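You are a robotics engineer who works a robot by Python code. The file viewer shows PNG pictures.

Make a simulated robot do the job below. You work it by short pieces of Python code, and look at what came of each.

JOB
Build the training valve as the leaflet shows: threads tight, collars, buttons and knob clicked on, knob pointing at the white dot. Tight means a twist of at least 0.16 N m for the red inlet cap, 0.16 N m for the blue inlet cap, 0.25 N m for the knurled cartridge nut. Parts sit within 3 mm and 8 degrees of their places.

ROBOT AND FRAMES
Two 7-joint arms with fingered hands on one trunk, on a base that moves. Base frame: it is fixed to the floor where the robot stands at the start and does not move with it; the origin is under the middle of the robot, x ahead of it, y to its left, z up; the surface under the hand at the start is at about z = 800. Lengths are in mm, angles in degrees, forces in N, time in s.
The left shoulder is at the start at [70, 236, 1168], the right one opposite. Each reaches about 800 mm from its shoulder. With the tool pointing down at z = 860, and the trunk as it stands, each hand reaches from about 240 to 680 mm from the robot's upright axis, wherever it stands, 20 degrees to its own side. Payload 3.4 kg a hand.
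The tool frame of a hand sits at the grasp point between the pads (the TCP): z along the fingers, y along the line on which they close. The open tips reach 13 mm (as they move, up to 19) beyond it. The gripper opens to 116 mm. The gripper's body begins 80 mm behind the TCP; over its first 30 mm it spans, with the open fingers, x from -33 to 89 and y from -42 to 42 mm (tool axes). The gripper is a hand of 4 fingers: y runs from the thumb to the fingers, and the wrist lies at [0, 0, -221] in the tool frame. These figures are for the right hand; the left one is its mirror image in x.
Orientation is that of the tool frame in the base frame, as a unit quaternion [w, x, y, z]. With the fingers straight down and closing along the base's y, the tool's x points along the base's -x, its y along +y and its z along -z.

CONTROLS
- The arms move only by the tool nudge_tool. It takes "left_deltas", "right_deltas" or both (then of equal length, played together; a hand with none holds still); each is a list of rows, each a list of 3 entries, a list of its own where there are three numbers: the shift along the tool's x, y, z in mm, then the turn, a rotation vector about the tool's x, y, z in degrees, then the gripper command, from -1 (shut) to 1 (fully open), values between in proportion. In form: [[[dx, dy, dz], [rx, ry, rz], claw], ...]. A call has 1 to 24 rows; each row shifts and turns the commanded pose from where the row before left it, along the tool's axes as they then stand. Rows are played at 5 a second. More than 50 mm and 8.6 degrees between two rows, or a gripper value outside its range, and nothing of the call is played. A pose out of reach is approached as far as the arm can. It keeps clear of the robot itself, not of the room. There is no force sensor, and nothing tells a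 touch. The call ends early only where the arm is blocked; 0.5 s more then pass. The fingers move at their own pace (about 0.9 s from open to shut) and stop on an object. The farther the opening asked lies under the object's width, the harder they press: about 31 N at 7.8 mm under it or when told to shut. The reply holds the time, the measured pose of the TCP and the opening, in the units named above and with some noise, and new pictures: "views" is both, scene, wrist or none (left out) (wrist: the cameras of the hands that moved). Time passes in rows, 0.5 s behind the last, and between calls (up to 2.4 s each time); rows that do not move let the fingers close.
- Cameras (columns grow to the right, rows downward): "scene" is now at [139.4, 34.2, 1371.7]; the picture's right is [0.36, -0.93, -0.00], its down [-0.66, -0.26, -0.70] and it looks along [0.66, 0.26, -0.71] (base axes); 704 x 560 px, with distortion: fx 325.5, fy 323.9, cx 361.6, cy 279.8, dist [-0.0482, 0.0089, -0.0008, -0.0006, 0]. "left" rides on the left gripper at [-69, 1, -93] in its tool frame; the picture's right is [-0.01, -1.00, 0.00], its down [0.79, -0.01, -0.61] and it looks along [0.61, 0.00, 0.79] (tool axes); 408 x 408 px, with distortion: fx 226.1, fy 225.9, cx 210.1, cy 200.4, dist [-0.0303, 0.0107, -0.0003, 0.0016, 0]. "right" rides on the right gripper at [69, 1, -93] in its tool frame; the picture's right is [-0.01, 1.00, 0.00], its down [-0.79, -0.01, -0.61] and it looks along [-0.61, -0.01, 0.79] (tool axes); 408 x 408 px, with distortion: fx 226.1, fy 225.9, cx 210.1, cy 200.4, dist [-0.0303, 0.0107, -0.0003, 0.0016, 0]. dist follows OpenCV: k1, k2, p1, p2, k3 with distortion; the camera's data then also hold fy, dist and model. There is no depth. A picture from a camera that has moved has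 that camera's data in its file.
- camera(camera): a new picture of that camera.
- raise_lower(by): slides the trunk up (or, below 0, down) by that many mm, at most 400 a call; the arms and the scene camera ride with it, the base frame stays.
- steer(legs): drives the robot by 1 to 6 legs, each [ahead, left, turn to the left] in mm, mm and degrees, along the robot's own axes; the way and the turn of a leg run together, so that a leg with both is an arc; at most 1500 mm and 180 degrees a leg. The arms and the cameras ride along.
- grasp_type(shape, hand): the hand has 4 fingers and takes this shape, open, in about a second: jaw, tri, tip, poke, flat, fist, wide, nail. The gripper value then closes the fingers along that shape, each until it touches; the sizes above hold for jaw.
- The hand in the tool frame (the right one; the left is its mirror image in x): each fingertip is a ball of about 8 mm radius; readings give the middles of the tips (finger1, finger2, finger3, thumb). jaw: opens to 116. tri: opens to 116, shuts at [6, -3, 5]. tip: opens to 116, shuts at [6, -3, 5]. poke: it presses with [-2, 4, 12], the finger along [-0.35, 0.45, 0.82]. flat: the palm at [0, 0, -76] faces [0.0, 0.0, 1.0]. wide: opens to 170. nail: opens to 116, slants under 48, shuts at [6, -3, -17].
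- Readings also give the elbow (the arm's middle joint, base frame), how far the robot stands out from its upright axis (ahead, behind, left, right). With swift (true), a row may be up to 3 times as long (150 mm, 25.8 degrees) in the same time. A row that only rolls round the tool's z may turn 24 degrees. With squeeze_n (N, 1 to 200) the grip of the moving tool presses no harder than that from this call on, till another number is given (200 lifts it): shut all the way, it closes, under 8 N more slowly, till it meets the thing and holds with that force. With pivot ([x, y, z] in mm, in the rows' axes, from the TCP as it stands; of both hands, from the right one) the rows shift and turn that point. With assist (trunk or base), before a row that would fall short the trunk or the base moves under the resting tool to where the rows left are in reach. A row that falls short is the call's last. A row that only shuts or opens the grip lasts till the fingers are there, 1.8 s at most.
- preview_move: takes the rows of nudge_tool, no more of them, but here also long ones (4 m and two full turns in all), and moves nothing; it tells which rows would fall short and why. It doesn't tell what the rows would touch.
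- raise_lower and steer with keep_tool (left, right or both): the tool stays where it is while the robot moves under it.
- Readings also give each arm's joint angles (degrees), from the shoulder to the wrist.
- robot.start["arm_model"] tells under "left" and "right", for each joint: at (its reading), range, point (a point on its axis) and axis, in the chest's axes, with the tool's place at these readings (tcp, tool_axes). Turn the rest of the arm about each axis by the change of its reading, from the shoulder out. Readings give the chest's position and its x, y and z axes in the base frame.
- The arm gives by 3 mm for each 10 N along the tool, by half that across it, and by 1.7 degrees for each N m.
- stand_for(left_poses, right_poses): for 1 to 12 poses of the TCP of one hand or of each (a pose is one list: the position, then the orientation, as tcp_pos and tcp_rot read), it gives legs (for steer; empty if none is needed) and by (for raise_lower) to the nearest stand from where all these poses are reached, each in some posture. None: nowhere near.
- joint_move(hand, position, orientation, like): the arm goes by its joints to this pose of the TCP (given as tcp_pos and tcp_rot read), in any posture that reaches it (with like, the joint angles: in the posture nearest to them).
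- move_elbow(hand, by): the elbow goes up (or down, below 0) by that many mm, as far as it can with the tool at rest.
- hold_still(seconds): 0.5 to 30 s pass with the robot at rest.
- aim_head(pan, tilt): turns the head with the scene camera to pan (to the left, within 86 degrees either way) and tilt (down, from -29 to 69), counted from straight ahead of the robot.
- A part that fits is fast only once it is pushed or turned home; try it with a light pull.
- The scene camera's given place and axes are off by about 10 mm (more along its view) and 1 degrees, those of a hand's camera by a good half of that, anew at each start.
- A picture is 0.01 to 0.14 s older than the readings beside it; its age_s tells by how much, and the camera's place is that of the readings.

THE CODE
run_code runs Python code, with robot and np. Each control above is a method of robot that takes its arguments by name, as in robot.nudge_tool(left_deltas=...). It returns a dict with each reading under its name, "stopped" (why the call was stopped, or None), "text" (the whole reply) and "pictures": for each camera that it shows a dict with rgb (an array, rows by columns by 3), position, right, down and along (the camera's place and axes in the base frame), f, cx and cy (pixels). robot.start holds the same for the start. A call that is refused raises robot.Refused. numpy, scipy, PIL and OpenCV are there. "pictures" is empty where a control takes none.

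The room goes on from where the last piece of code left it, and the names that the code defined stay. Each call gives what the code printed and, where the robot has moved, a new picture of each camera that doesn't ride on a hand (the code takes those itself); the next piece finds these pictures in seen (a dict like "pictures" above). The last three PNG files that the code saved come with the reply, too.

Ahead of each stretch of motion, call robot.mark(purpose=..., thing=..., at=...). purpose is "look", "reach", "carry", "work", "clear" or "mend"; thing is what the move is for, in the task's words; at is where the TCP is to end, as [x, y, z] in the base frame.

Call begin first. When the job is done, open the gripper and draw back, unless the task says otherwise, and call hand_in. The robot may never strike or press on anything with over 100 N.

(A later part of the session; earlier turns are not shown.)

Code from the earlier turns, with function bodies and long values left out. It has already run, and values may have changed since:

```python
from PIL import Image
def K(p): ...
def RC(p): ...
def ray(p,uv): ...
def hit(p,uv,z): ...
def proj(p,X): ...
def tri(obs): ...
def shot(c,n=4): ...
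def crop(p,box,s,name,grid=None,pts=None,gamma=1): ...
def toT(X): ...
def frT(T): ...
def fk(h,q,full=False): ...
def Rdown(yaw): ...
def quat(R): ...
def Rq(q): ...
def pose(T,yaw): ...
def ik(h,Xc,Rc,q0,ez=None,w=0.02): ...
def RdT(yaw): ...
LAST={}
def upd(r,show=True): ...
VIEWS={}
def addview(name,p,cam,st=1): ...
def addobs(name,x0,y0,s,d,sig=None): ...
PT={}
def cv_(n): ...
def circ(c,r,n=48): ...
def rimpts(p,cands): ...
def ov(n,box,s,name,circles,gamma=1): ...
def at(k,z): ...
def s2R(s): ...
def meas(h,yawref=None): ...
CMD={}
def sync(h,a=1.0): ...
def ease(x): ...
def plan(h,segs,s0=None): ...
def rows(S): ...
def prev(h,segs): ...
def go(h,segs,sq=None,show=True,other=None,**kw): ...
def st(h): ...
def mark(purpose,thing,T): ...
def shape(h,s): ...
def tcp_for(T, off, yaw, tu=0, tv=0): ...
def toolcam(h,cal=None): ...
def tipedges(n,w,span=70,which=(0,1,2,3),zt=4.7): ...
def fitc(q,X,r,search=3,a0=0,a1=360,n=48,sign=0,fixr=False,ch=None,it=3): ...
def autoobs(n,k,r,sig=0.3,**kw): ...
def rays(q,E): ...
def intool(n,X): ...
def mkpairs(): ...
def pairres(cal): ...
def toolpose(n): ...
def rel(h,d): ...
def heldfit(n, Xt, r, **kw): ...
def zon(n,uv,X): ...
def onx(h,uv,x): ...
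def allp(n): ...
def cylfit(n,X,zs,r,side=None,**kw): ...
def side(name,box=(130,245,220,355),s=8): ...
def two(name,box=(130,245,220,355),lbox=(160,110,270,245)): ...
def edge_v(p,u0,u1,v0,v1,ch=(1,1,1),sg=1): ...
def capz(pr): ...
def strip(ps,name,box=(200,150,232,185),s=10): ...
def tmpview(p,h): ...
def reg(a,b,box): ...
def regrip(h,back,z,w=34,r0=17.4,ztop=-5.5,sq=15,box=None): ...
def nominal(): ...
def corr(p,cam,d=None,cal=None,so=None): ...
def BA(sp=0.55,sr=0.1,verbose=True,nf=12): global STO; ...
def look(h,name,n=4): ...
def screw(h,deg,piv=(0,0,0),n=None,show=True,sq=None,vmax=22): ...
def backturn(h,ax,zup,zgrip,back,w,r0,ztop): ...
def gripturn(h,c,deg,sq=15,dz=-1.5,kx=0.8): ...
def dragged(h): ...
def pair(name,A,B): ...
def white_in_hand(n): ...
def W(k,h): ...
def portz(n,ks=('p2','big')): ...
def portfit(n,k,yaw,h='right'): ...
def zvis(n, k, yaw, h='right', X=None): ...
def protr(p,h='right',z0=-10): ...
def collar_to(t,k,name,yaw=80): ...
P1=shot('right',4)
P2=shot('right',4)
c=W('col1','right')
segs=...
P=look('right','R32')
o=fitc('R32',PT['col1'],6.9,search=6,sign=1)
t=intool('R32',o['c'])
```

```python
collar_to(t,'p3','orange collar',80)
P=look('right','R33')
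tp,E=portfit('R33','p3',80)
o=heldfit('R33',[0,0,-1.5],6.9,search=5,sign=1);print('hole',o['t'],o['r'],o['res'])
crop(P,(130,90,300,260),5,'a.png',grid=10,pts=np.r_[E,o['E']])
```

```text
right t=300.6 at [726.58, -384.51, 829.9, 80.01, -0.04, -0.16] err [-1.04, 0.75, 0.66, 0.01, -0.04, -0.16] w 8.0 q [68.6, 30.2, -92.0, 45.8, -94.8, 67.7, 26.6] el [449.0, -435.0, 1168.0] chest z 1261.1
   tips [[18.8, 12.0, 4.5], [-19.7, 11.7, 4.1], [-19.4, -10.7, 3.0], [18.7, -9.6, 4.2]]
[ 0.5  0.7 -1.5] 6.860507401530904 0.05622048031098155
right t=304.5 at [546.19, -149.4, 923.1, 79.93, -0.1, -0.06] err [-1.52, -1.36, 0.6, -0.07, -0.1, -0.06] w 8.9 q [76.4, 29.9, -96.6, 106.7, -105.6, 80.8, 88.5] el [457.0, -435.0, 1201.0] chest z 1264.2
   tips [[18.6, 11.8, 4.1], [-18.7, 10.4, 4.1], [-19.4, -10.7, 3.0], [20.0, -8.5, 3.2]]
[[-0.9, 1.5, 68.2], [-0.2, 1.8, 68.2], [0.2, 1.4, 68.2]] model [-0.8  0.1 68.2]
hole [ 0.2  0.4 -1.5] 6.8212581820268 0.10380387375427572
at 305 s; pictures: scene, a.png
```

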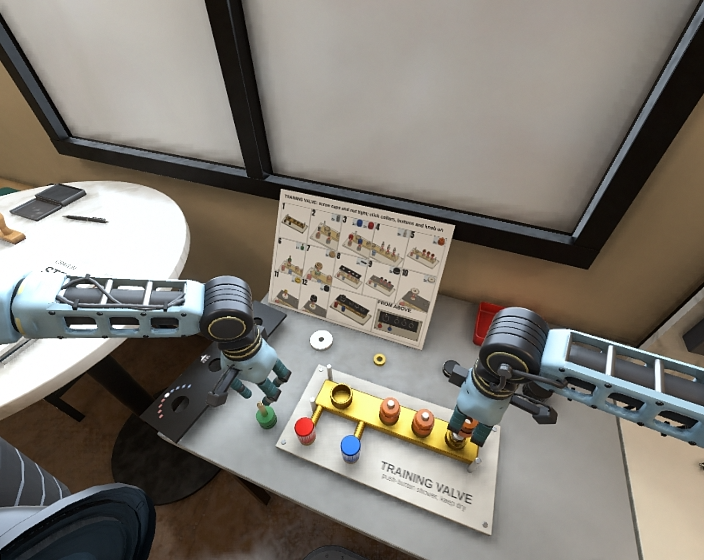

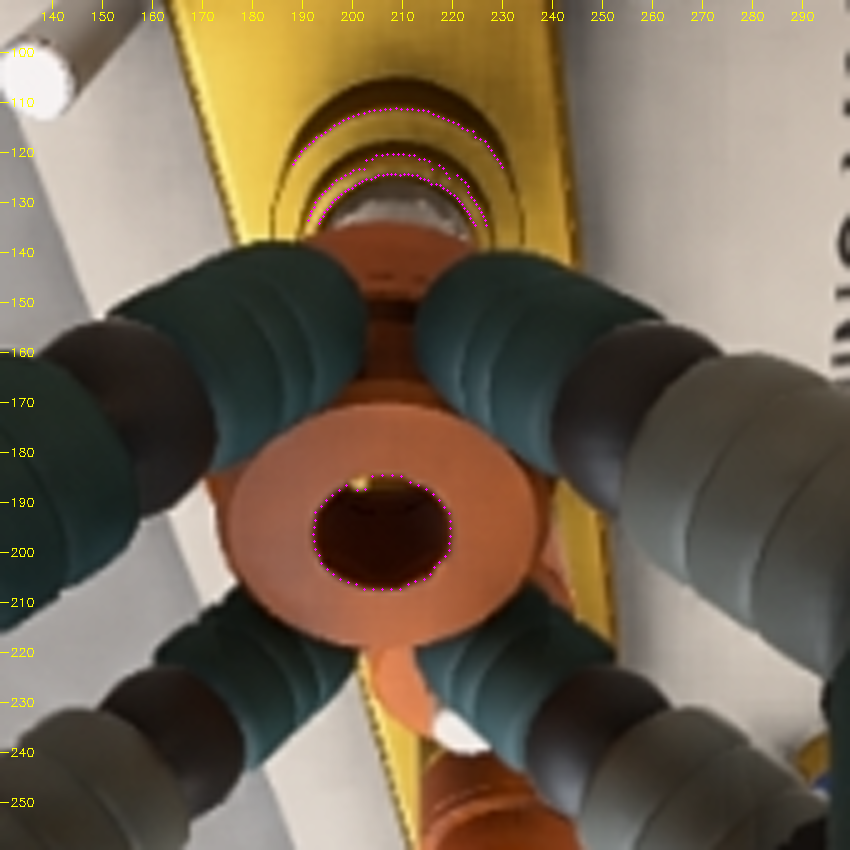

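```python
b=heldfit('R33',[0,0,28.5],19.5,search=3,a0=159-35,a1=159+35,fixr=True);print('bottom',b['t'])
mark('carry','orange collar',[547,-148.5,902])
go('right',[dict(u=547.0,v=-148.6,z=902,n=6)])
P=look('right','R34')
tp,E=portfit('R34','p3',80)
o=heldfit('R34',[0,0,-1.5],6.9,search=5,sign=1);print('hole',o['t'],o['r'],o['res'])
crop(P,(130,90,300,260),5,'a.png',grid=10,pts=np.r_[E,o['E']])
```

```text
bottom [ 1.  -0.4 28.5]
right t=306.1 at [547.22, -147.87, 903.2, 79.93, -0.1, -0.06] err [0.22, 0.73, 1.2, -0.07, -0.1, -0.06] w 8.9 q [74.3, 29.2, -98.0, 105.0, -107.8, 78.8, 88.2] el [454.0, -435.0, 1192.0] chest z 1264.2
   tips [[18.6, 11.8, 4.1], [-18.7, 10.4, 4.1], [-19.4, -10.7, 3.0], [19.8, -7.4, 3.2]]
[[-0.5, 0.0, 47.9], [0.8, -0.1, 47.9], [-1.5, -0.7, 47.9]] model [-0.  -0.  47.9]
hole [ 0.2  0.4 -1.5] 6.811618858397005 0.09992558204154228
at 306 s; pictures: scene, a.png
```

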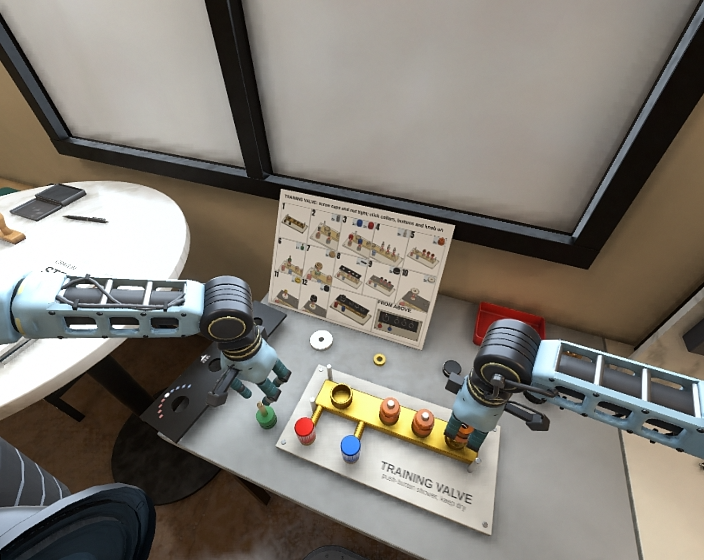

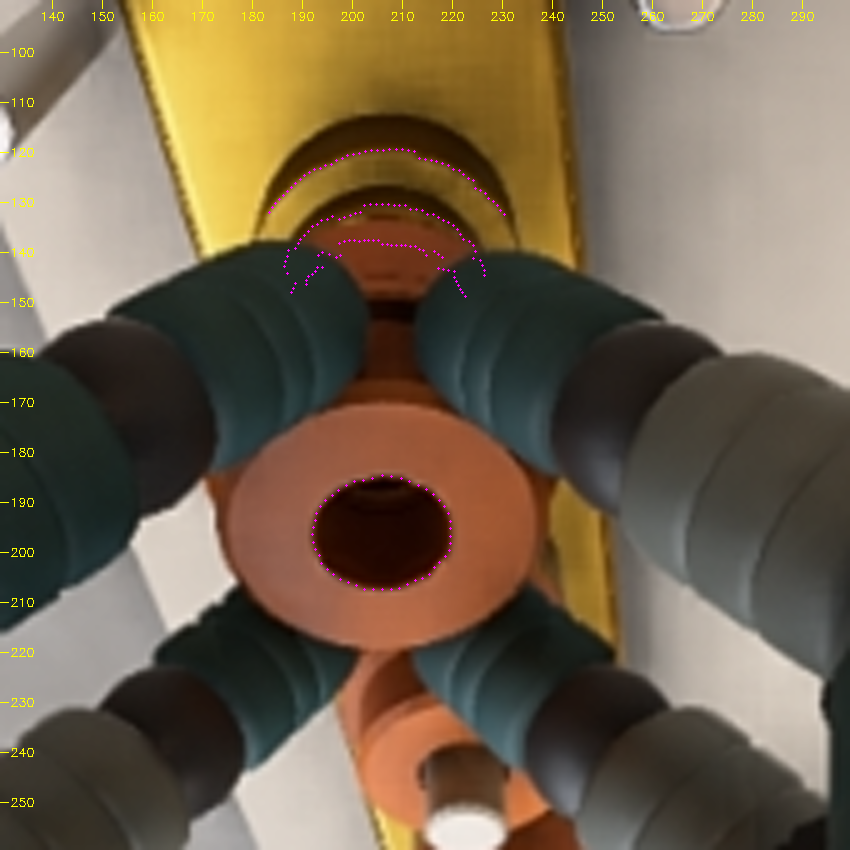

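```python
p=rel('right',[0,-0.9,0])
go('right',[dict(u=p[0],v=p[1],n=1),dict(z=894.5,n=5)])
P=look('right','R35',6)
crop(P,(160,160,260,260),8,'b.png',gamma=.6)
```

```text
right t=307.7 at [547.32, -149.52, 895.2, 79.93, -0.1, -0.06] err [-0.56, -0.77, 0.7, -0.07, -0.1, -0.06] w 8.9 q [73.7, 29.1, -98.4, 104.1, -108.4, 78.0, 87.8] el [454.0, -434.0, 1189.0] chest z 1264.2
   tips [[18.6, 11.8, 4.1], [-18.7, 10.4, 4.1], [-19.4, -10.7, 3.0], [19.8, -7.4, 3.2]]
at 308 s; pictures: scene, b.png
```

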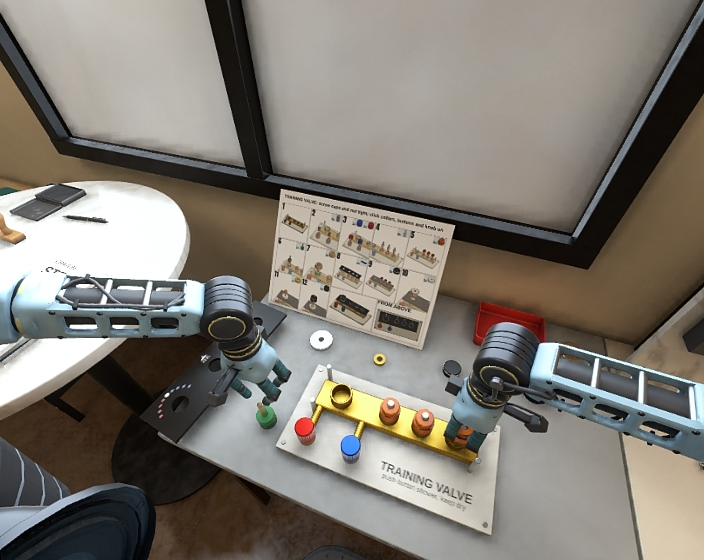

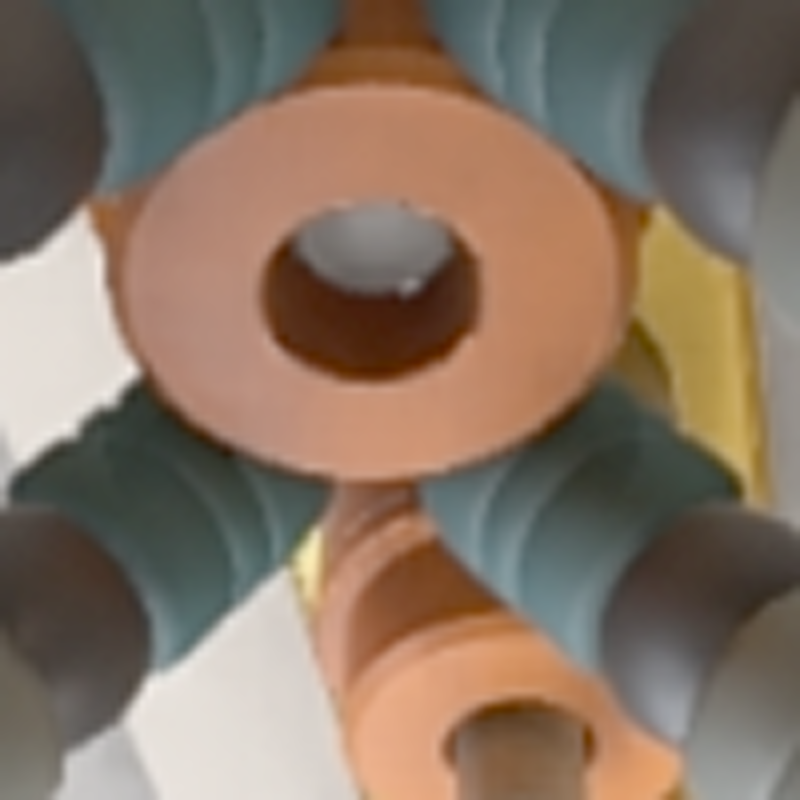

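```python
mark('work','orange collar',[547.4,-148.8,875])
go('right',[dict(u=547.3,v=-148.7,z=876,n=6)])
assert meas('right')[2]<879
go('right',[dict(z=866.5,n=4),dict(n=1)])
P1=shot('right',4)
z0=meas('right')[2]
go('right',[dict(z=z0+4.5,n=5),dict(n=1)])
P2=shot('right',4)
Image.fromarray(np.hstack([crop(P1,(160,160,260,300),5,None),crop(P2,(160,160,260,300),5,None)])).save('b.png')
```

```text
right t=309.6 at [546.55, -147.93, 877.9, 79.93, -0.04, -0.16] err [-0.75, 0.77, 1.9, -0.07, -0.04, -0.16] w 8.9 q [71.9, 28.2, -99.4, 102.2, -110.2, 76.3, 87.5] el [456.0, -428.0, 1180.0] chest z 1264.3
   tips [[18.6, 11.8, 4.1], [-18.7, 10.4, 4.1], [-19.4, -10.7, 3.0], [19.8, -7.4, 3.2]]
right t=310.7 at [545.98, -148.57, 875.7, 80.1, 0.42, -0.29] err [-1.32, 0.13, 9.2, 0.1, 0.42, -0.29] w 9.1 q [71.5, 28.3, -99.4, 101.7, -110.3, 75.6, 87.0] el [454.0, -430.0, 1180.0] chest z 1265.2
   tips [[18.6, 11.8, 4.1], [-18.7, 10.1, 3.2], [-19.4, -10.7, 3.0], [19.9, -8.7, 1.8]]
right t=312.0 at [546.26, -148.68, 876.0, 80.01, 0.46, 0.12] err [-1.04, 0.02, -4.2, 0.01, 0.46, 0.12] w 9.3 q [71.6, 28.8, -99.2, 102.6, -110.2, 75.9, 87.3] el [454.0, -433.0, 1178.0] chest z 1264.7
   tips [[18.6, 11.8, 4.1], [-19.6, 10.9, 2.9], [-19.4, -10.7, 3.0], [19.9, -8.7, 1.8]]
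at 312 s; pictures: scene, b.png
```

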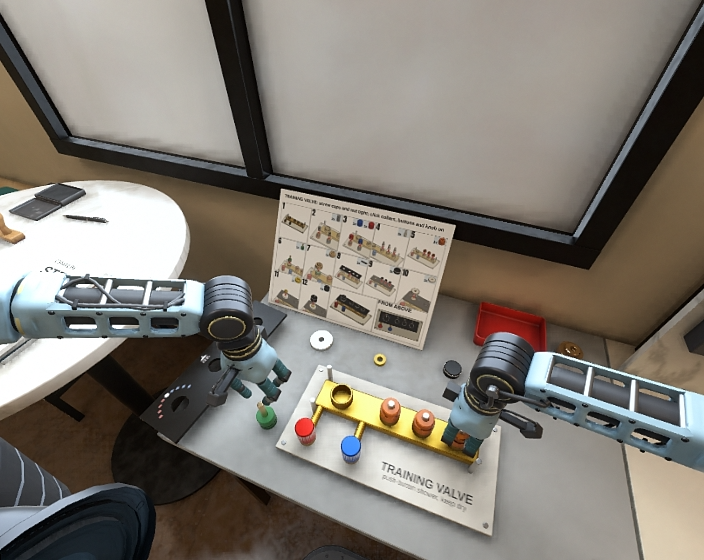

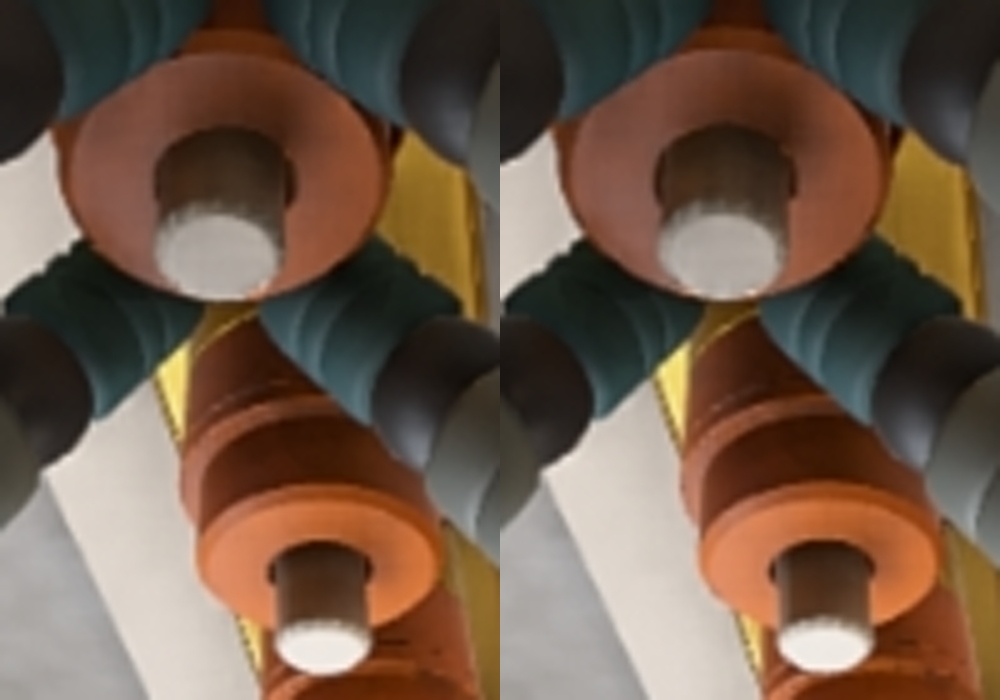

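```python
mark('clear','orange collar',[690,-340,930])
go('right',[dict(u=546.5,v=-148.7,z=876,n=1),dict(w=42,n=1),dict(z=930,n=6),dict(u=700,v=-350,w=60,n=13,ov=2)])
P=look('left','L40',6)
st('left')
crop(P,(0,0,408,408),2,'a.png',grid=20)
crop(P,(150,110,270,230),7,'b.png',grid=10)
```

```text
right t=316.9 at [700.87, -350.84, 930.9, 80.1, 0.0, 0.0] err [0.87, -0.84, 0.9, 0.1, 0.0, 0.0] w 59.0 q [78.9, 42.2, -92.3, 74.3, -95.4, 78.2, 42.5] el [431.0, -488.0, 1218.0] chest z 1260.8
   tips [[19.0, 36.5, 5.5], [-18.9, 37.5, 4.5], [-19.4, -37.8, 4.5], [18.1, -37.9, 3.7]]
left t=316.9 at [482.39, 208.7, 909.8, -177.92, 0.13, 0.09] err [0.43, 0.52, -0.2, 0.08, 0.13, 0.09] w 22.1 q [83.0, 81.4, -110.0, 129.8, 71.1, -70.4, -35.8] el [286.0, 413.0, 1243.0] chest z 1260.8
   tips [[-19.5, 20.0, 5.0], [18.8, 20.0, 5.0], [18.6, -19.8, 4.4], [-18.4, -20.1, 4.8]]
at 317 s; pictures: scene, a.png, b.png
```

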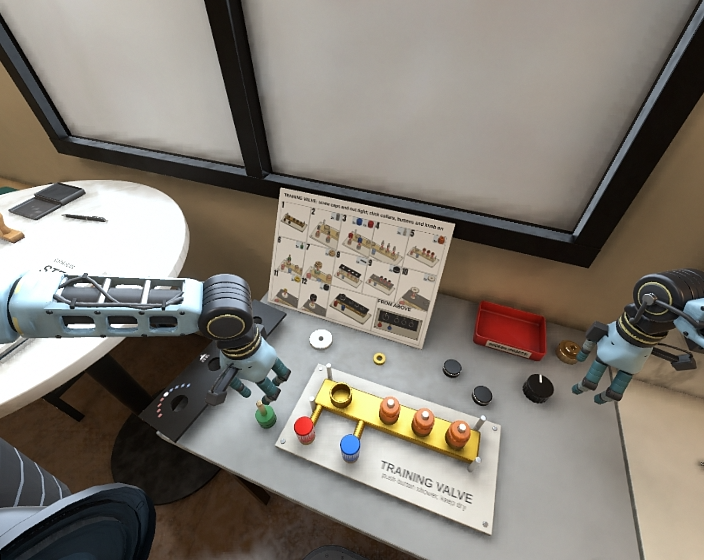

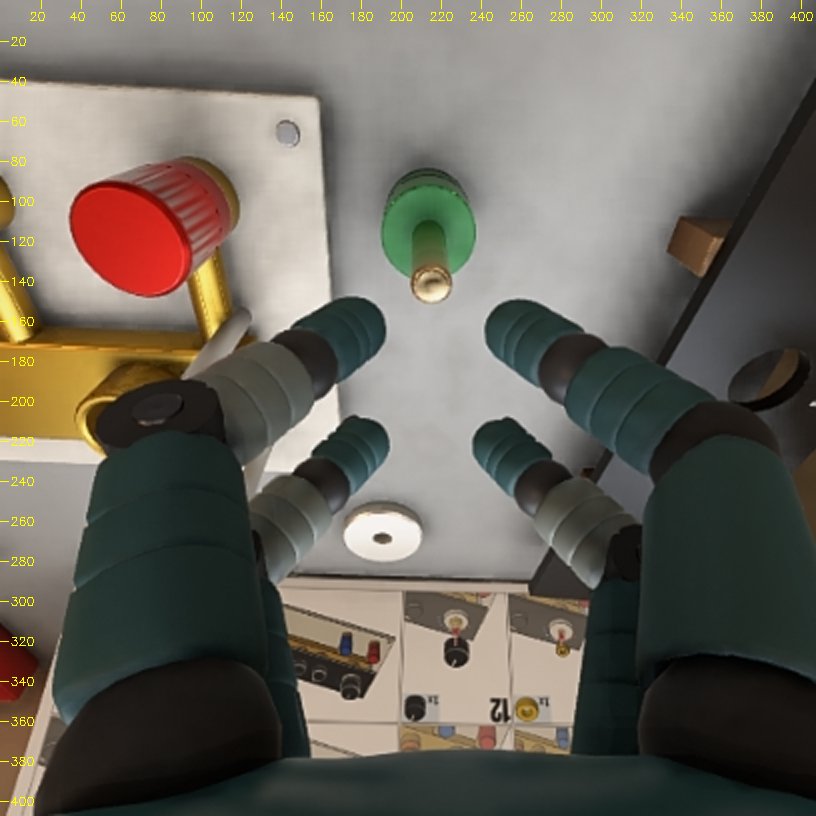

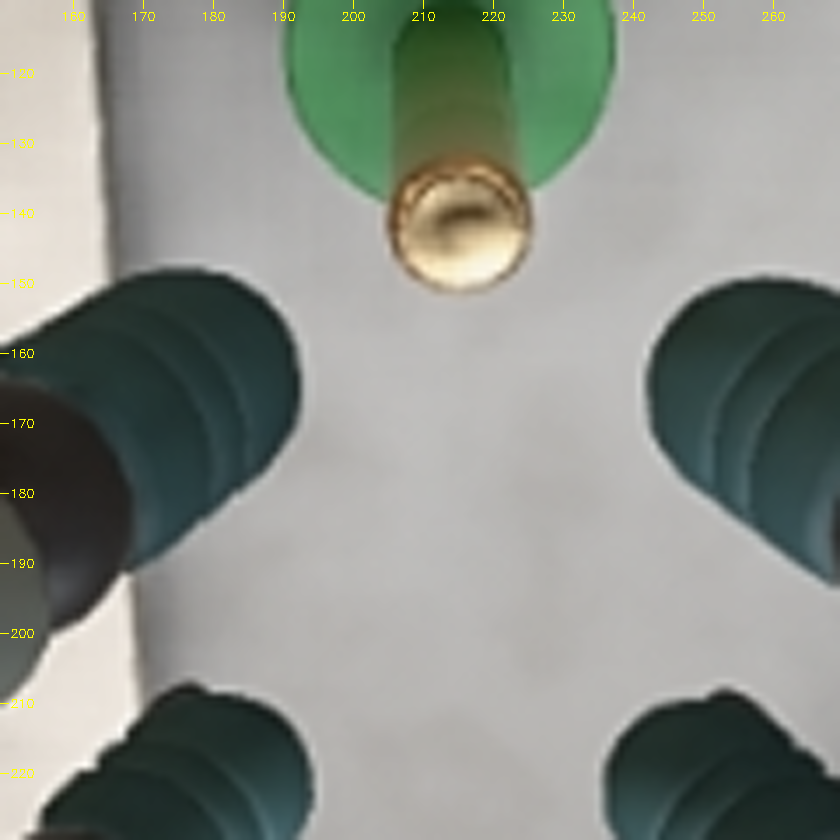

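```python
print({k:toT(v).round(1).tolist() for k,v in PT.items() if 'g' in k})
g=toT(PT['green']);print(g)
o=fitc('L40',frT([g[0],g[1],879]),6,search=4);print('top',o['T'],o['r'],o['res'],intool('L40',o['c']))
for z in (828,831,834):
    b=fitc('L40',frT([g[0],g[1],z]),17.3,search=3,ch=(1,-1,1),a0=0,a1=360);print('sh',b['T'],b['r'],b['res'],intool('L40',b['c']))
c2=fitc('L40',frT([g[0],g[1],800.8]),17.3,search=3,a0=180-50,a1=180+50,sign=1,fixr=True);print('bottom',c2['T'],intool('L40',c2['c']))
crop(P,(170,70,260,160),9,'b.png',grid=10,pts=np.r_[o['E'],b['E'],c2['E']])
print([k for k in VIEWS])
```

```text
{'ring': [674.4, 41.5, 809.4], 'green': [462.7, 207.0, 879.0], 'grey1': [403.4, 252.5, 831.3], 'big': [547.1, 80.4, 854.1], 'grey2': [673.8, -50.1, 831.2]}
[462.7 207.  879. ]
top [462.  206.3 879. ] 5.200936594645758 0.21744456027155024 [-20.1   0.5  30.5]
sh [463.7 206.4 828. ] 18.09615997120964 0.08115366212509723 [-18.4   0.5  81.5]
sh [462.8 206.3 831. ] 17.77647332252041 0.0689247321797011 [-19.3   0.6  78.5]
sh [461.9 206.2 834. ] 17.465789433450663 0.07609032158617234 [-20.2   0.7  75.5]
bottom [462.3 206.2 800.8] [-19.9   0.6 108.7]
['S0', 'L0', 'R0', 'S1', 'L1', 'R1', 'L2', 'L3', 'L4', 'L5', 'L6', 'L7', 'R2', 'L8', 'R3', 'R4', 'R5', 'L9', 'R6', 'L10', 'R7', 'L11', 'L12', 'L13', 'R8', 'R9', 'R10', 'L14', 'R11', 'L15', 'L16', 'R12', 'L17', 'L18', 'L19', 'L20', 'R13', 'R14', 'R15', 'R16', 'R17', 'R18', 'R19', 'R20', 'S3', 'R21', 'R22', 'R23', 'R24', 'R25', 'tmp', 'R26', 'R27', 'R28', 'R29', 'R30', 'R31', 'R32', 'R33', 'R34', 'R35', 'L40']
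at 317 s; pictures: b.png
```

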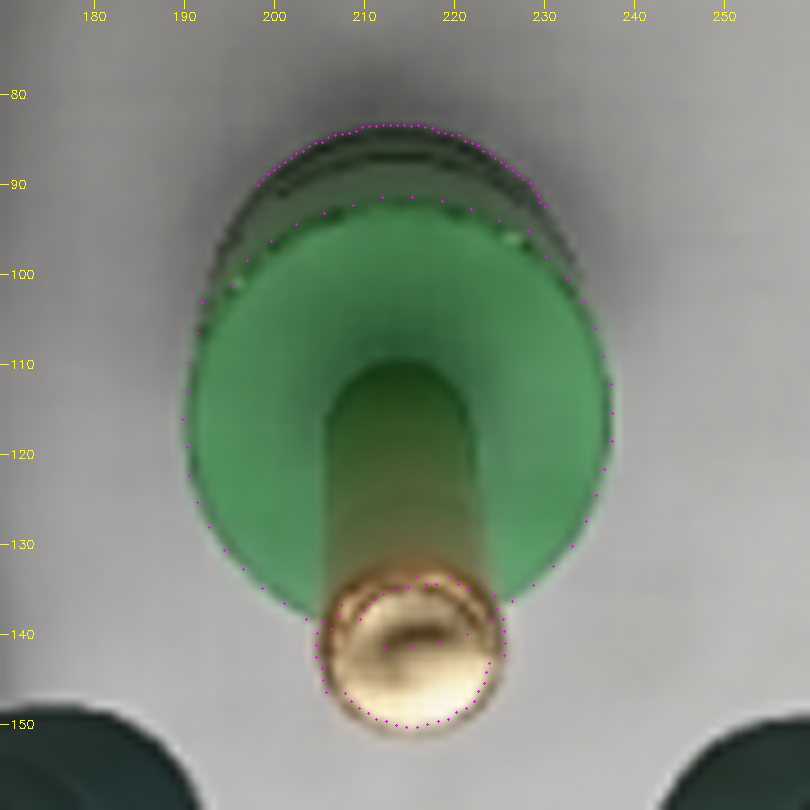

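```python
p=rel('left',[-0.8,0.6,30.5+6]);print(p)
mark('reach','green cartridge',p)
go('left',[dict(p=p,n=6)])
P=look('left','L41',4)
b=heldfit('L41',[-19,0,39],17.5,search=4,ch=(1,-1,1));print('sh',b['t'],b['r'],b['res'])
a=heldfit('L41',[-19,0,-6],5.9,search=4,fixr=True,sign=0);print('top',a['t'],a['res'])
crop(P,(150,80,280,210),6,'b.png',grid=10,pts=np.r_[a['E'],b['E']])
```

```text
[481.2 207.6 873.5]
left t=318.7 at [480.64, 206.7, 874.2, -177.92, 0.13, 0.09] err [-0.54, -0.85, 0.7, 0.08, 0.13, 0.09] w 22.1 q [81.0, 77.6, -115.0, 125.6, 67.0, -64.5, -33.8] el [300.0, 409.0, 1237.0] chest z 1261.2
   tips [[-19.5, 20.0, 5.0], [18.8, 20.0, 5.0], [18.6, -19.8, 4.4], [-18.4, -20.1, 4.8]]
sh [-19.9  -0.1  39. ] 17.366228140025992 0.07931034041937451
top [-20.5  -0.1  -6. ] 0.22111928940616904
at 319 s; pictures: scene, b.png
```

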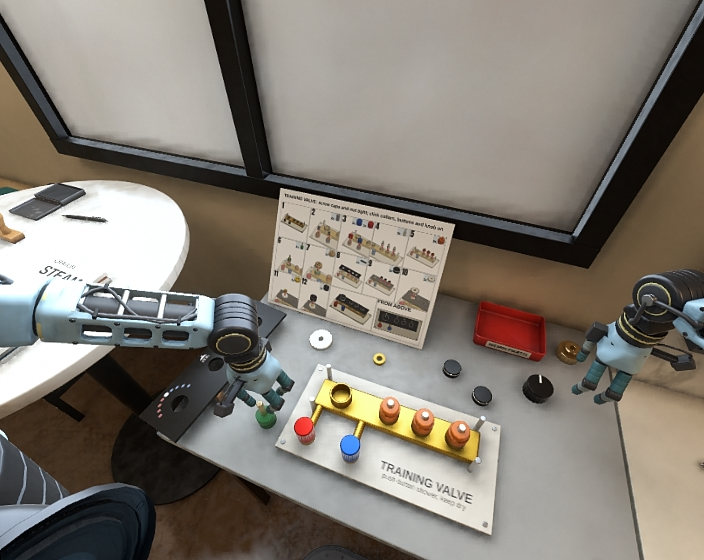

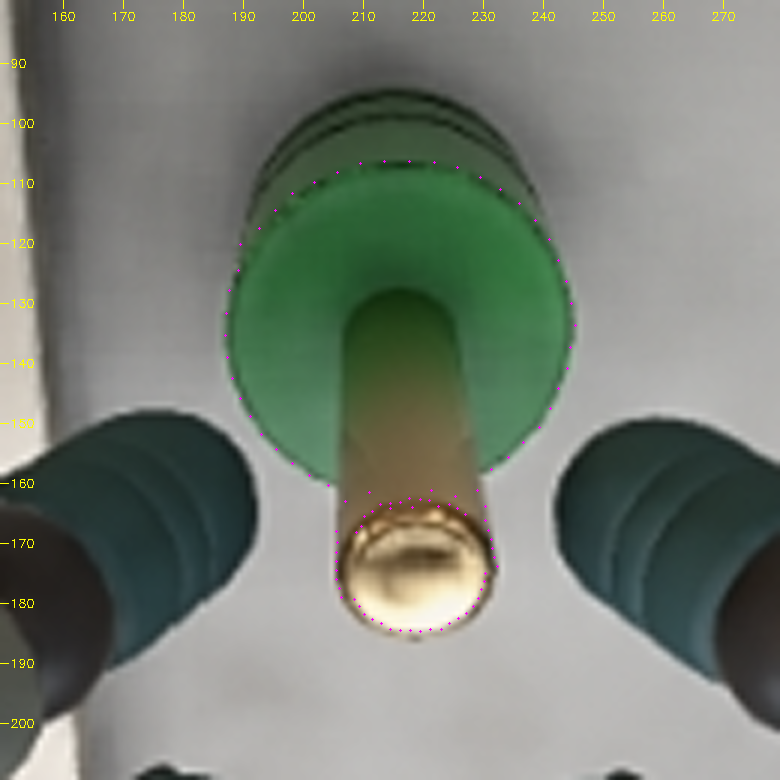

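```python
go('left',[dict(w=0,n=1),dict(n=2)],sq=13)
T=W('big','left');p=tcp_for([T[0],T[1],859],[-19.3,0,73],-178);print(p)
P0=shot('left',3)
tp=np.array(LAST['left_fingertips']);assert tp[0,1]-tp[3,1]>22
mark('carry','green cartridge',p)
go('left',[dict(z=958,n=9),dict(u=p[0],v=p[1],n=10,ov=2),dict(z=p[2],n=5,ov=2)])
P=look('left','L42',4)
Image.fromarray(np.hstack([crop(P0,(160,70,270,210),5,None),crop(P,(160,70,270,210),5,None)])).save('b.png')
```

```text
left t=320.3 at [480.41, 207.76, 872.5, -177.92, 0.13, 0.09] err [-0.77, 0.21, -1.0, 0.08, 0.13, 0.09] w 5.7 q [81.0, 77.5, -115.0, 125.6, 66.9, -64.4, -33.8] el [300.0, 409.0, 1237.0] chest z 1261.2
   tips [[-18.8, 11.5, 5.1], [18.8, 5.8, 3.1], [19.1, -4.9, 2.6], [-18.7, -11.0, 3.8]]
[566.5  81.8 932. ]
left t=324.7 at [566.75, 81.46, 932.3, -177.92, 0.15, 0.21] err [0.23, -0.3, 0.3, 0.08, 0.15, 0.21] w 4.8 q [86.4, 48.8, -105.2, 112.8, 80.4, -74.5, -22.0] el [418.0, 335.0, 1237.0] chest z 1260.8
   tips [[-18.8, 11.5, 5.1], [18.8, 5.8, 3.1], [19.1, -4.9, 2.6], [-18.7, -11.0, 3.8]]
at 325 s; pictures: scene, b.png
```

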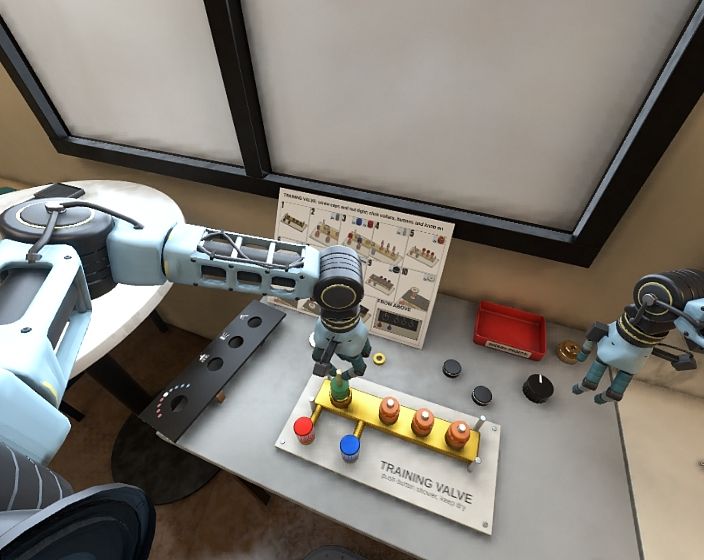

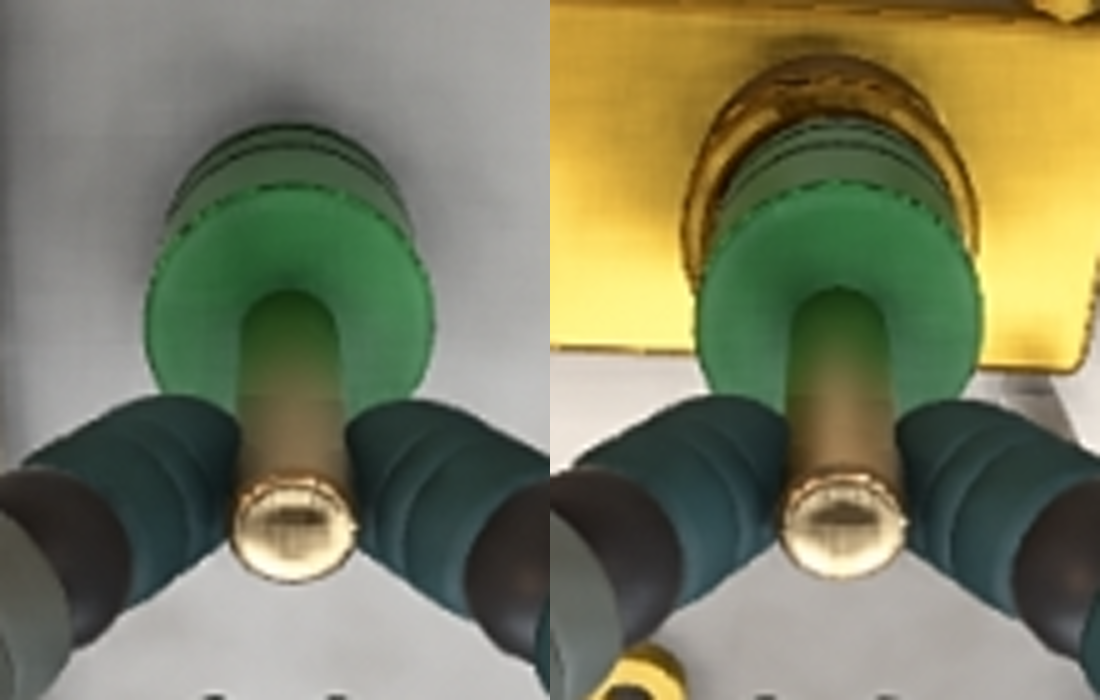

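```python
b=heldfit('L42',[-19,0,40],17.5,search=4,ch=(1,-1,1),a0=-21-100,a1=-21+100,fixr=True);print('sh',b['t'],b['r'],b['res'])
a=heldfit('L42',[-19,0,-5.5],5.9,search=4,fixr=True,sign=0);print('top',a['t'],a['res'])
c=heldfit('L42',[-19,0,72.5],17.3,search=2.5,a0=-21-60,a1=-21+60,fixr=True,ch=(0.5,-1,0));print('bot',c['t'],c['res'])
c0=heldfit(tmpview(P0,'left'),[-19,0,72],17.3,search=2.5,a0=-21-60,a1=-21+60,fixr=True,sign=1);print('bot on table',c0['t'],c0['res'])
E=[]
for r,z,s in ((18.3,854,1),(21,854,-1),(21,836,1)):
    o=fitc('L42',at('big',z),r,search=2,a0=180-65,a1=180+65,sign=s,fixr=True);print(r,z,intool('L42',o['c']),o['res']);E.append(o['E'])
print('model',intool('L42',PT['big']))
crop(P,(175,70,260,155),11,'b.png',grid=10,pts=np.r_[c['E'],E[0],E[1],E[2]],gamma=.7)
```

```text
sh [-20.1  -0.9  40. ] 17.5 0.07505544073063339
top [-19.    0.4  -5.5] 0.5412112144371133
bot [-20.   -1.3  72.5] 0.11354722637431247
bot on table [-19.7  -1.6  72. ] 0.11221430580036224
18.3 854 [-19.5  -0.9  78.2] 0.1321641734530605
21 854 [-18.5  -0.7  78.2] 0.08223779908922577
21 836 [-20.5  -0.5  96.2] 0.08201229539642996
model [-19.   -0.1  78.1]
at 325 s; pictures: b.png
```

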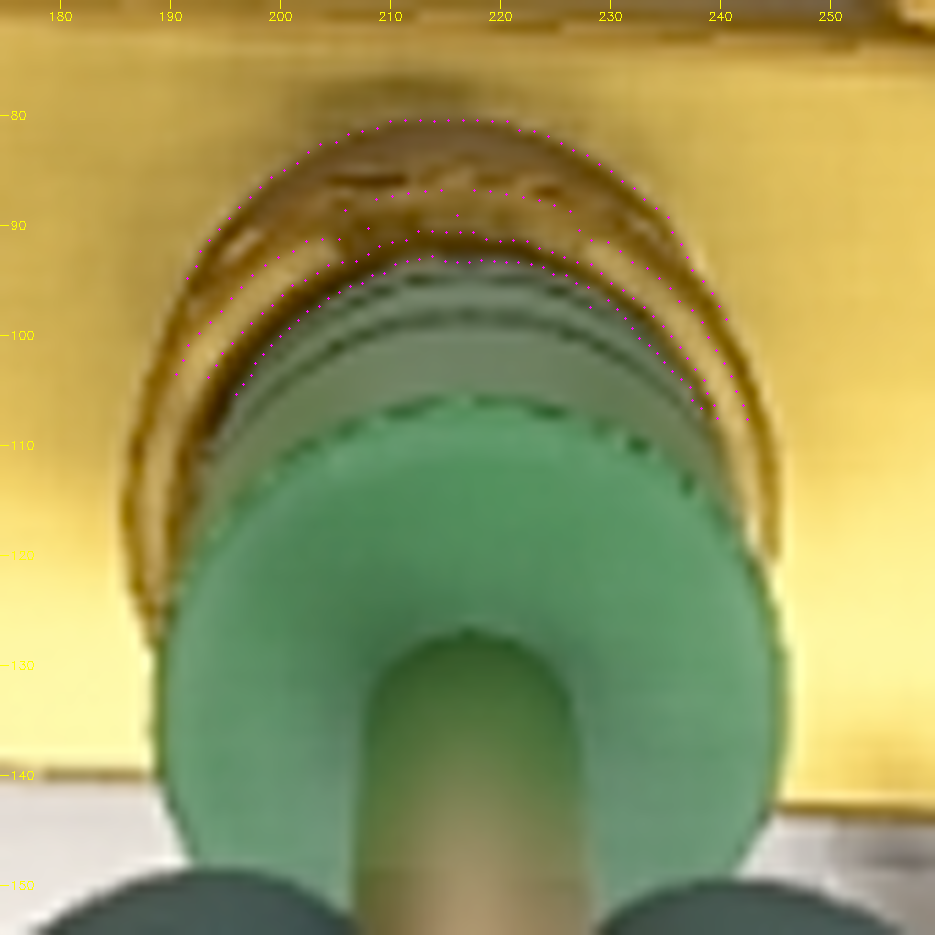

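```python
p=rel('left',[0.5,0.6,0])
go('left',[dict(u=p[0],v=p[1],n=1),dict(z=921,n=5)])
P=look('left','L43',3)
b=heldfit('L43',[-19,0,40],17.5,search=4,ch=(1,-1,1),a0=-21-100,a1=-21+100,fixr=True);print('sh',b['t'],b['r'],b['res'])
crop(P,(160,70,275,200),7,'b.png',grid=10,gamma=.8)
```

```text
left t=326.4 at [566.81, 81.33, 920.2, -177.92, 0.13, 0.09] err [-0.23, 0.15, -0.8, 0.08, 0.13, 0.09] w 5.0 q [85.0, 48.3, -105.7, 111.7, 79.2, -73.3, -22.1] el [417.0, 332.0, 1236.0] chest z 1260.8
   tips [[-18.8, 11.5, 5.1], [18.8, 5.8, 3.1], [19.1, -4.9, 2.6], [-18.7, -11.0, 3.8]]
sh [-20.2  -0.7  40. ] 17.5 0.20178336705188427
at 326 s; pictures: scene, b.png
```

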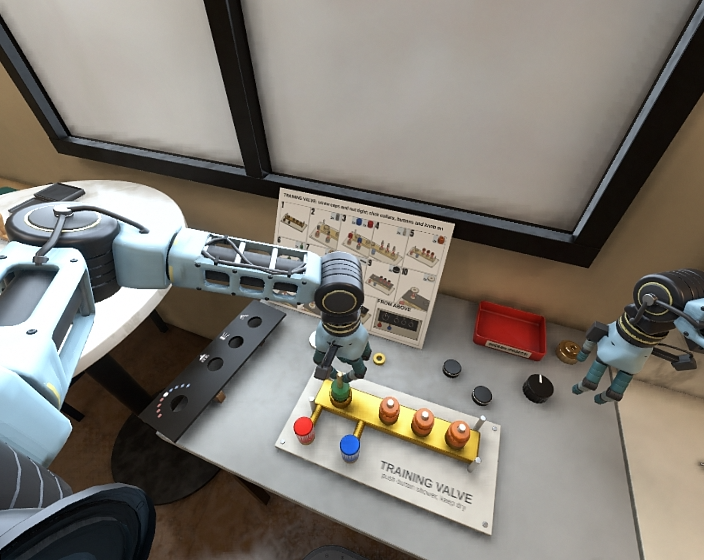

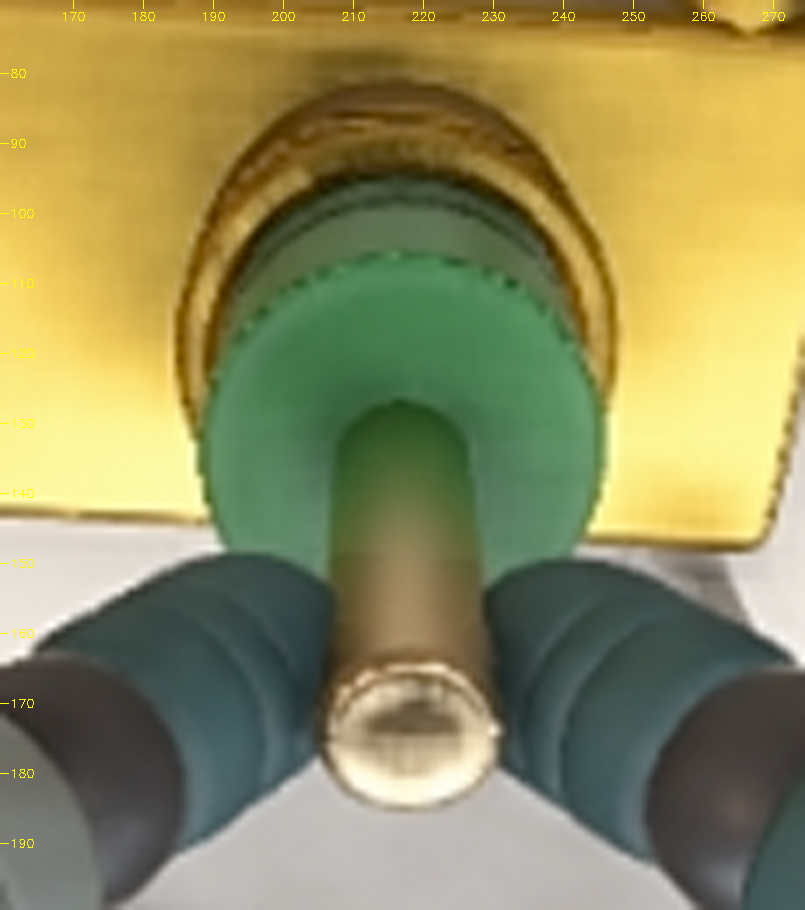

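```python
def gsh(n):
    b=heldfit(n,[-20,-0.7,40],17.5,search=4,ch=(1,-1,1),a0=-21-100,a1=-21+100,fixr=True);print('sh',b['t'],b['r'],b['res']);return b
go('left',[dict(z=905,n=5)])
if meas('left')[2]-CMD['left'][2]<1.6:
    go('left',[dict(z=896,n=3)])
P=look('left','L44',3);gsh('L44')
crop(P,(160,70,275,200),7,'b.png',grid=10,gamma=.8)
```

```text
left t=327.7 at [566.97, 82.02, 904.4, -177.92, 0.13, 0.09] err [-0.07, 0.84, -0.6, 0.08, 0.13, 0.09] w 5.0 q [83.2, 47.5, -106.4, 110.4, 77.6, -71.8, -22.1] el [417.0, 333.0, 1229.0] chest z 1260.8
   tips [[-18.8, 11.5, 5.1], [18.8, 5.8, 3.1], [19.1, -4.9, 2.6], [-18.7, -11.0, 3.8]]
left t=328.8 at [566.19, 81.14, 900.9, -177.92, 0.02, 0.11] err [-0.84, -0.04, 4.9, 0.08, 0.02, 0.11] w 5.1 q [83.2, 46.9, -107.5, 109.3, 77.7, -70.7, -22.4] el [422.0, 329.0, 1230.0] chest z 1263.9
   tips [[-18.7, 9.5, 4.3], [18.8, 5.8, 3.1], [19.1, -4.9, 2.6], [-18.7, -11.0, 3.8]]
sh [-22.6  -0.3  40. ] 17.5 0.2161460399419371
at 329 s; pictures: scene, b.png
```

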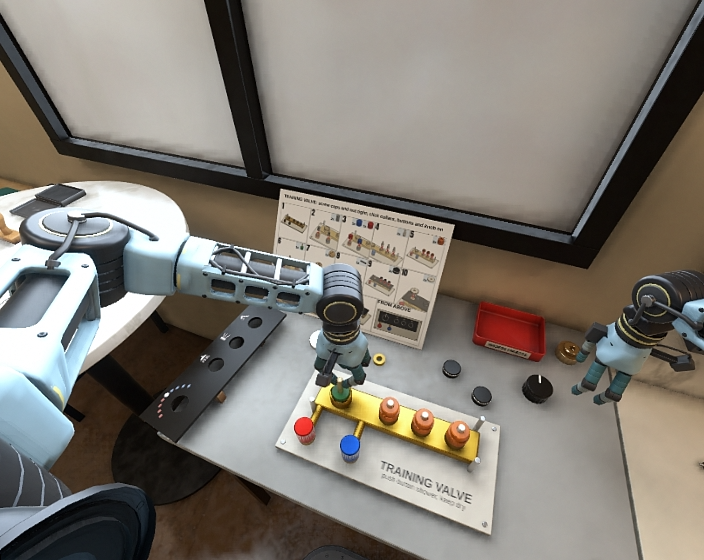

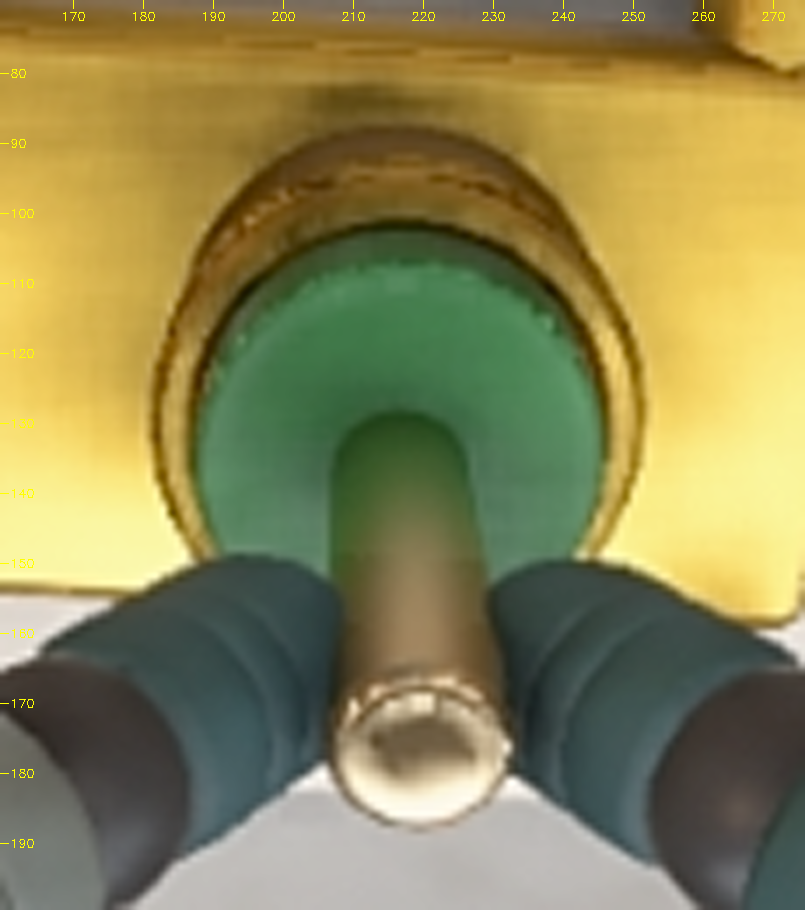

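```python
ims=[VIEWS[k]['p']['rgb'] for k in ['L0','L1','L2','L3','L4','L5','R0','R1']]
Image.fromarray(np.vstack([np.hstack(ims[:4]),np.hstack(ims[4:])])).save('a.png')
import os;print([f for f in os.listdir('.') if f.endswith('png')])
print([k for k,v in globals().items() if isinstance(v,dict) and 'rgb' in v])
```

```text
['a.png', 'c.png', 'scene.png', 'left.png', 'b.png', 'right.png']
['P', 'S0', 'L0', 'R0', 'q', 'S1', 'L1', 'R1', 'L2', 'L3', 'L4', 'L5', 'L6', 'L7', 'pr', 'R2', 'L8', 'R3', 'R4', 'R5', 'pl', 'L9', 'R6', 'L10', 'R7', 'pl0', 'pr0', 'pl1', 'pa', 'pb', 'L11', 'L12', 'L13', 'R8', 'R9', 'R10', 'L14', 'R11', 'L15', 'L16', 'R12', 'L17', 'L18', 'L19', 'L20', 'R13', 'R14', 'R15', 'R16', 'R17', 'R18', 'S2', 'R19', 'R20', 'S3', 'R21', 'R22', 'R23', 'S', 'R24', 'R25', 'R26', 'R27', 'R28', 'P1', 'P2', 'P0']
at 329 s; pictures: a.png
```

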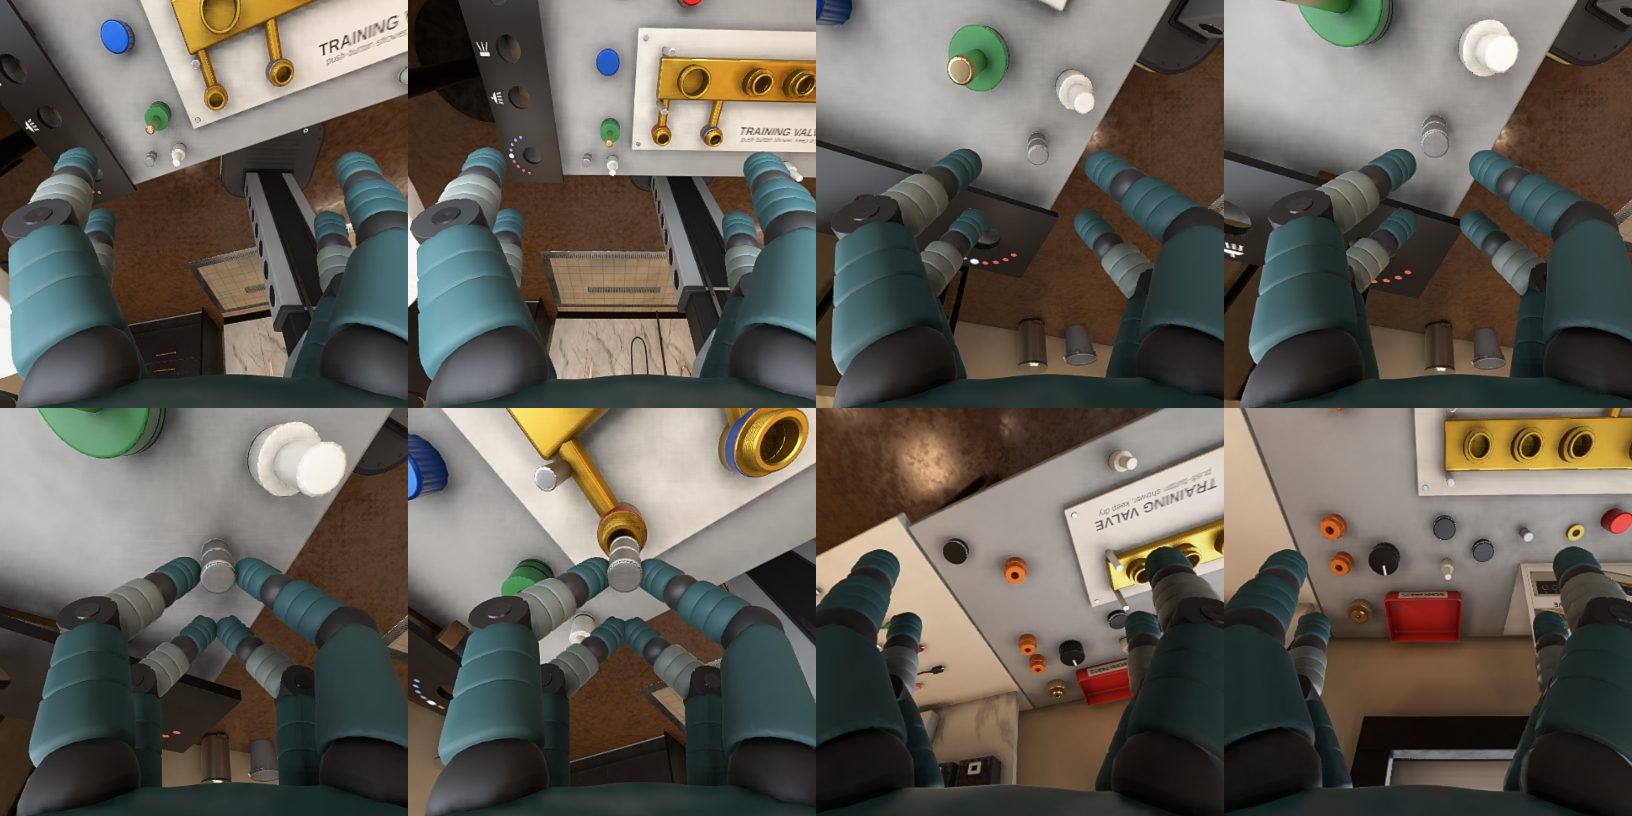

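```python
out=[]
for n in VIEWS:
    if n=='tmp':continue
    q=cv_(n);uv=proj(q,PT['big'])[0];d=PT['big']-q['position'];D=np.linalg.norm(d)
    if d@q['along']>0 and 20<uv[0]<388 and 20<uv[1]<388 and VIEWS[n]['cam']!='scene': out.append((n,uv.round().tolist(),round(D),round(np.degrees(np.arccos(-d[2]/D)))))
print(out)
S=shot('scene',10)
crop(S,(265,180,465,355),6,'a.png')
```

```text
[('L1', [287.0, 82.0], 387, 20), ('R2', [208.0, 323.0], 250, 66), ('R3', [208.0, 364.0], 236, 73), ('R4', [21.0, 121.0], 169, 42), ('R5', [28.0, 116.0], 174, 40), ('R6', [121.0, 327.0], 349, 68), ('L10', [50.0, 30.0], 146, 30), ('R7', [120.0, 327.0], 349, 68), ('R8', [121.0, 326.0], 349, 68), ('R9', [121.0, 327.0], 349, 68), ('R10', [120.0, 327.0], 348, 68), ('L14', [197.0, 308.0], 275, 63), ('R11', [109.0, 362.0], 336, 74), ('L15', [63.0, 317.0], 249, 68), ('L16', [65.0, 318.0], 251, 68), ('R12', [109.0, 363.0], 335, 74), ('L17', [355.0, 133.0], 197, 37), ('L18', [383.0, 153.0], 170, 44), ('L19', [385.0, 156.0], 169, 44), ('L20', [357.0, 134.0], 192, 38), ('R13', [198.0, 265.0], 261, 54), ('R14', [196.0, 296.0], 244, 61), ('R15', [152.0, 348.0], 391, 71), ('R16', [147.0, 376.0], 380, 76), ('R17', [148.0, 290.0], 313, 60), ('R18', [143.0, 319.0], 299, 66), ('R19', [176.0, 385.0], 500, 77), ('R21', [227.0, 232.0], 228, 45), ('R22', [228.0, 259.0], 208, 52), ('R23', [229.0, 272.0], 200, 55), ('R24', [225.0, 238.0], 225, 47), ('R25', [318.0, 388.0], 547, 78), ('R26', [235.0, 271.0], 278, 55), ('R27', [236.0, 288.0], 270, 59), ('R28', [236.0, 289.0], 270, 59), ('R29', [237.0, 291.0], 267, 60), ('R30', [238.0, 295.0], 266, 60), ('R31', [239.0, 310.0], 255, 64), ('R32', [361.0, 388.0], 567, 79), ('R33', [240.0, 300.0], 335, 62), ('R34', [241.0, 315.0], 325, 65), ('R35', [242.0, 321.0], 323, 66),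 ('L40', [65.0, 217.0], 234, 51), ('L41', [41.0, 249.0], 213, 58), ('L42', [215.0, 118.0], 178, 17), ('L43', [215.0, 122.0], 166, 18), ('L44', [216.0, 133.0], 148, 20)]
at 329 s; pictures: a.png
```

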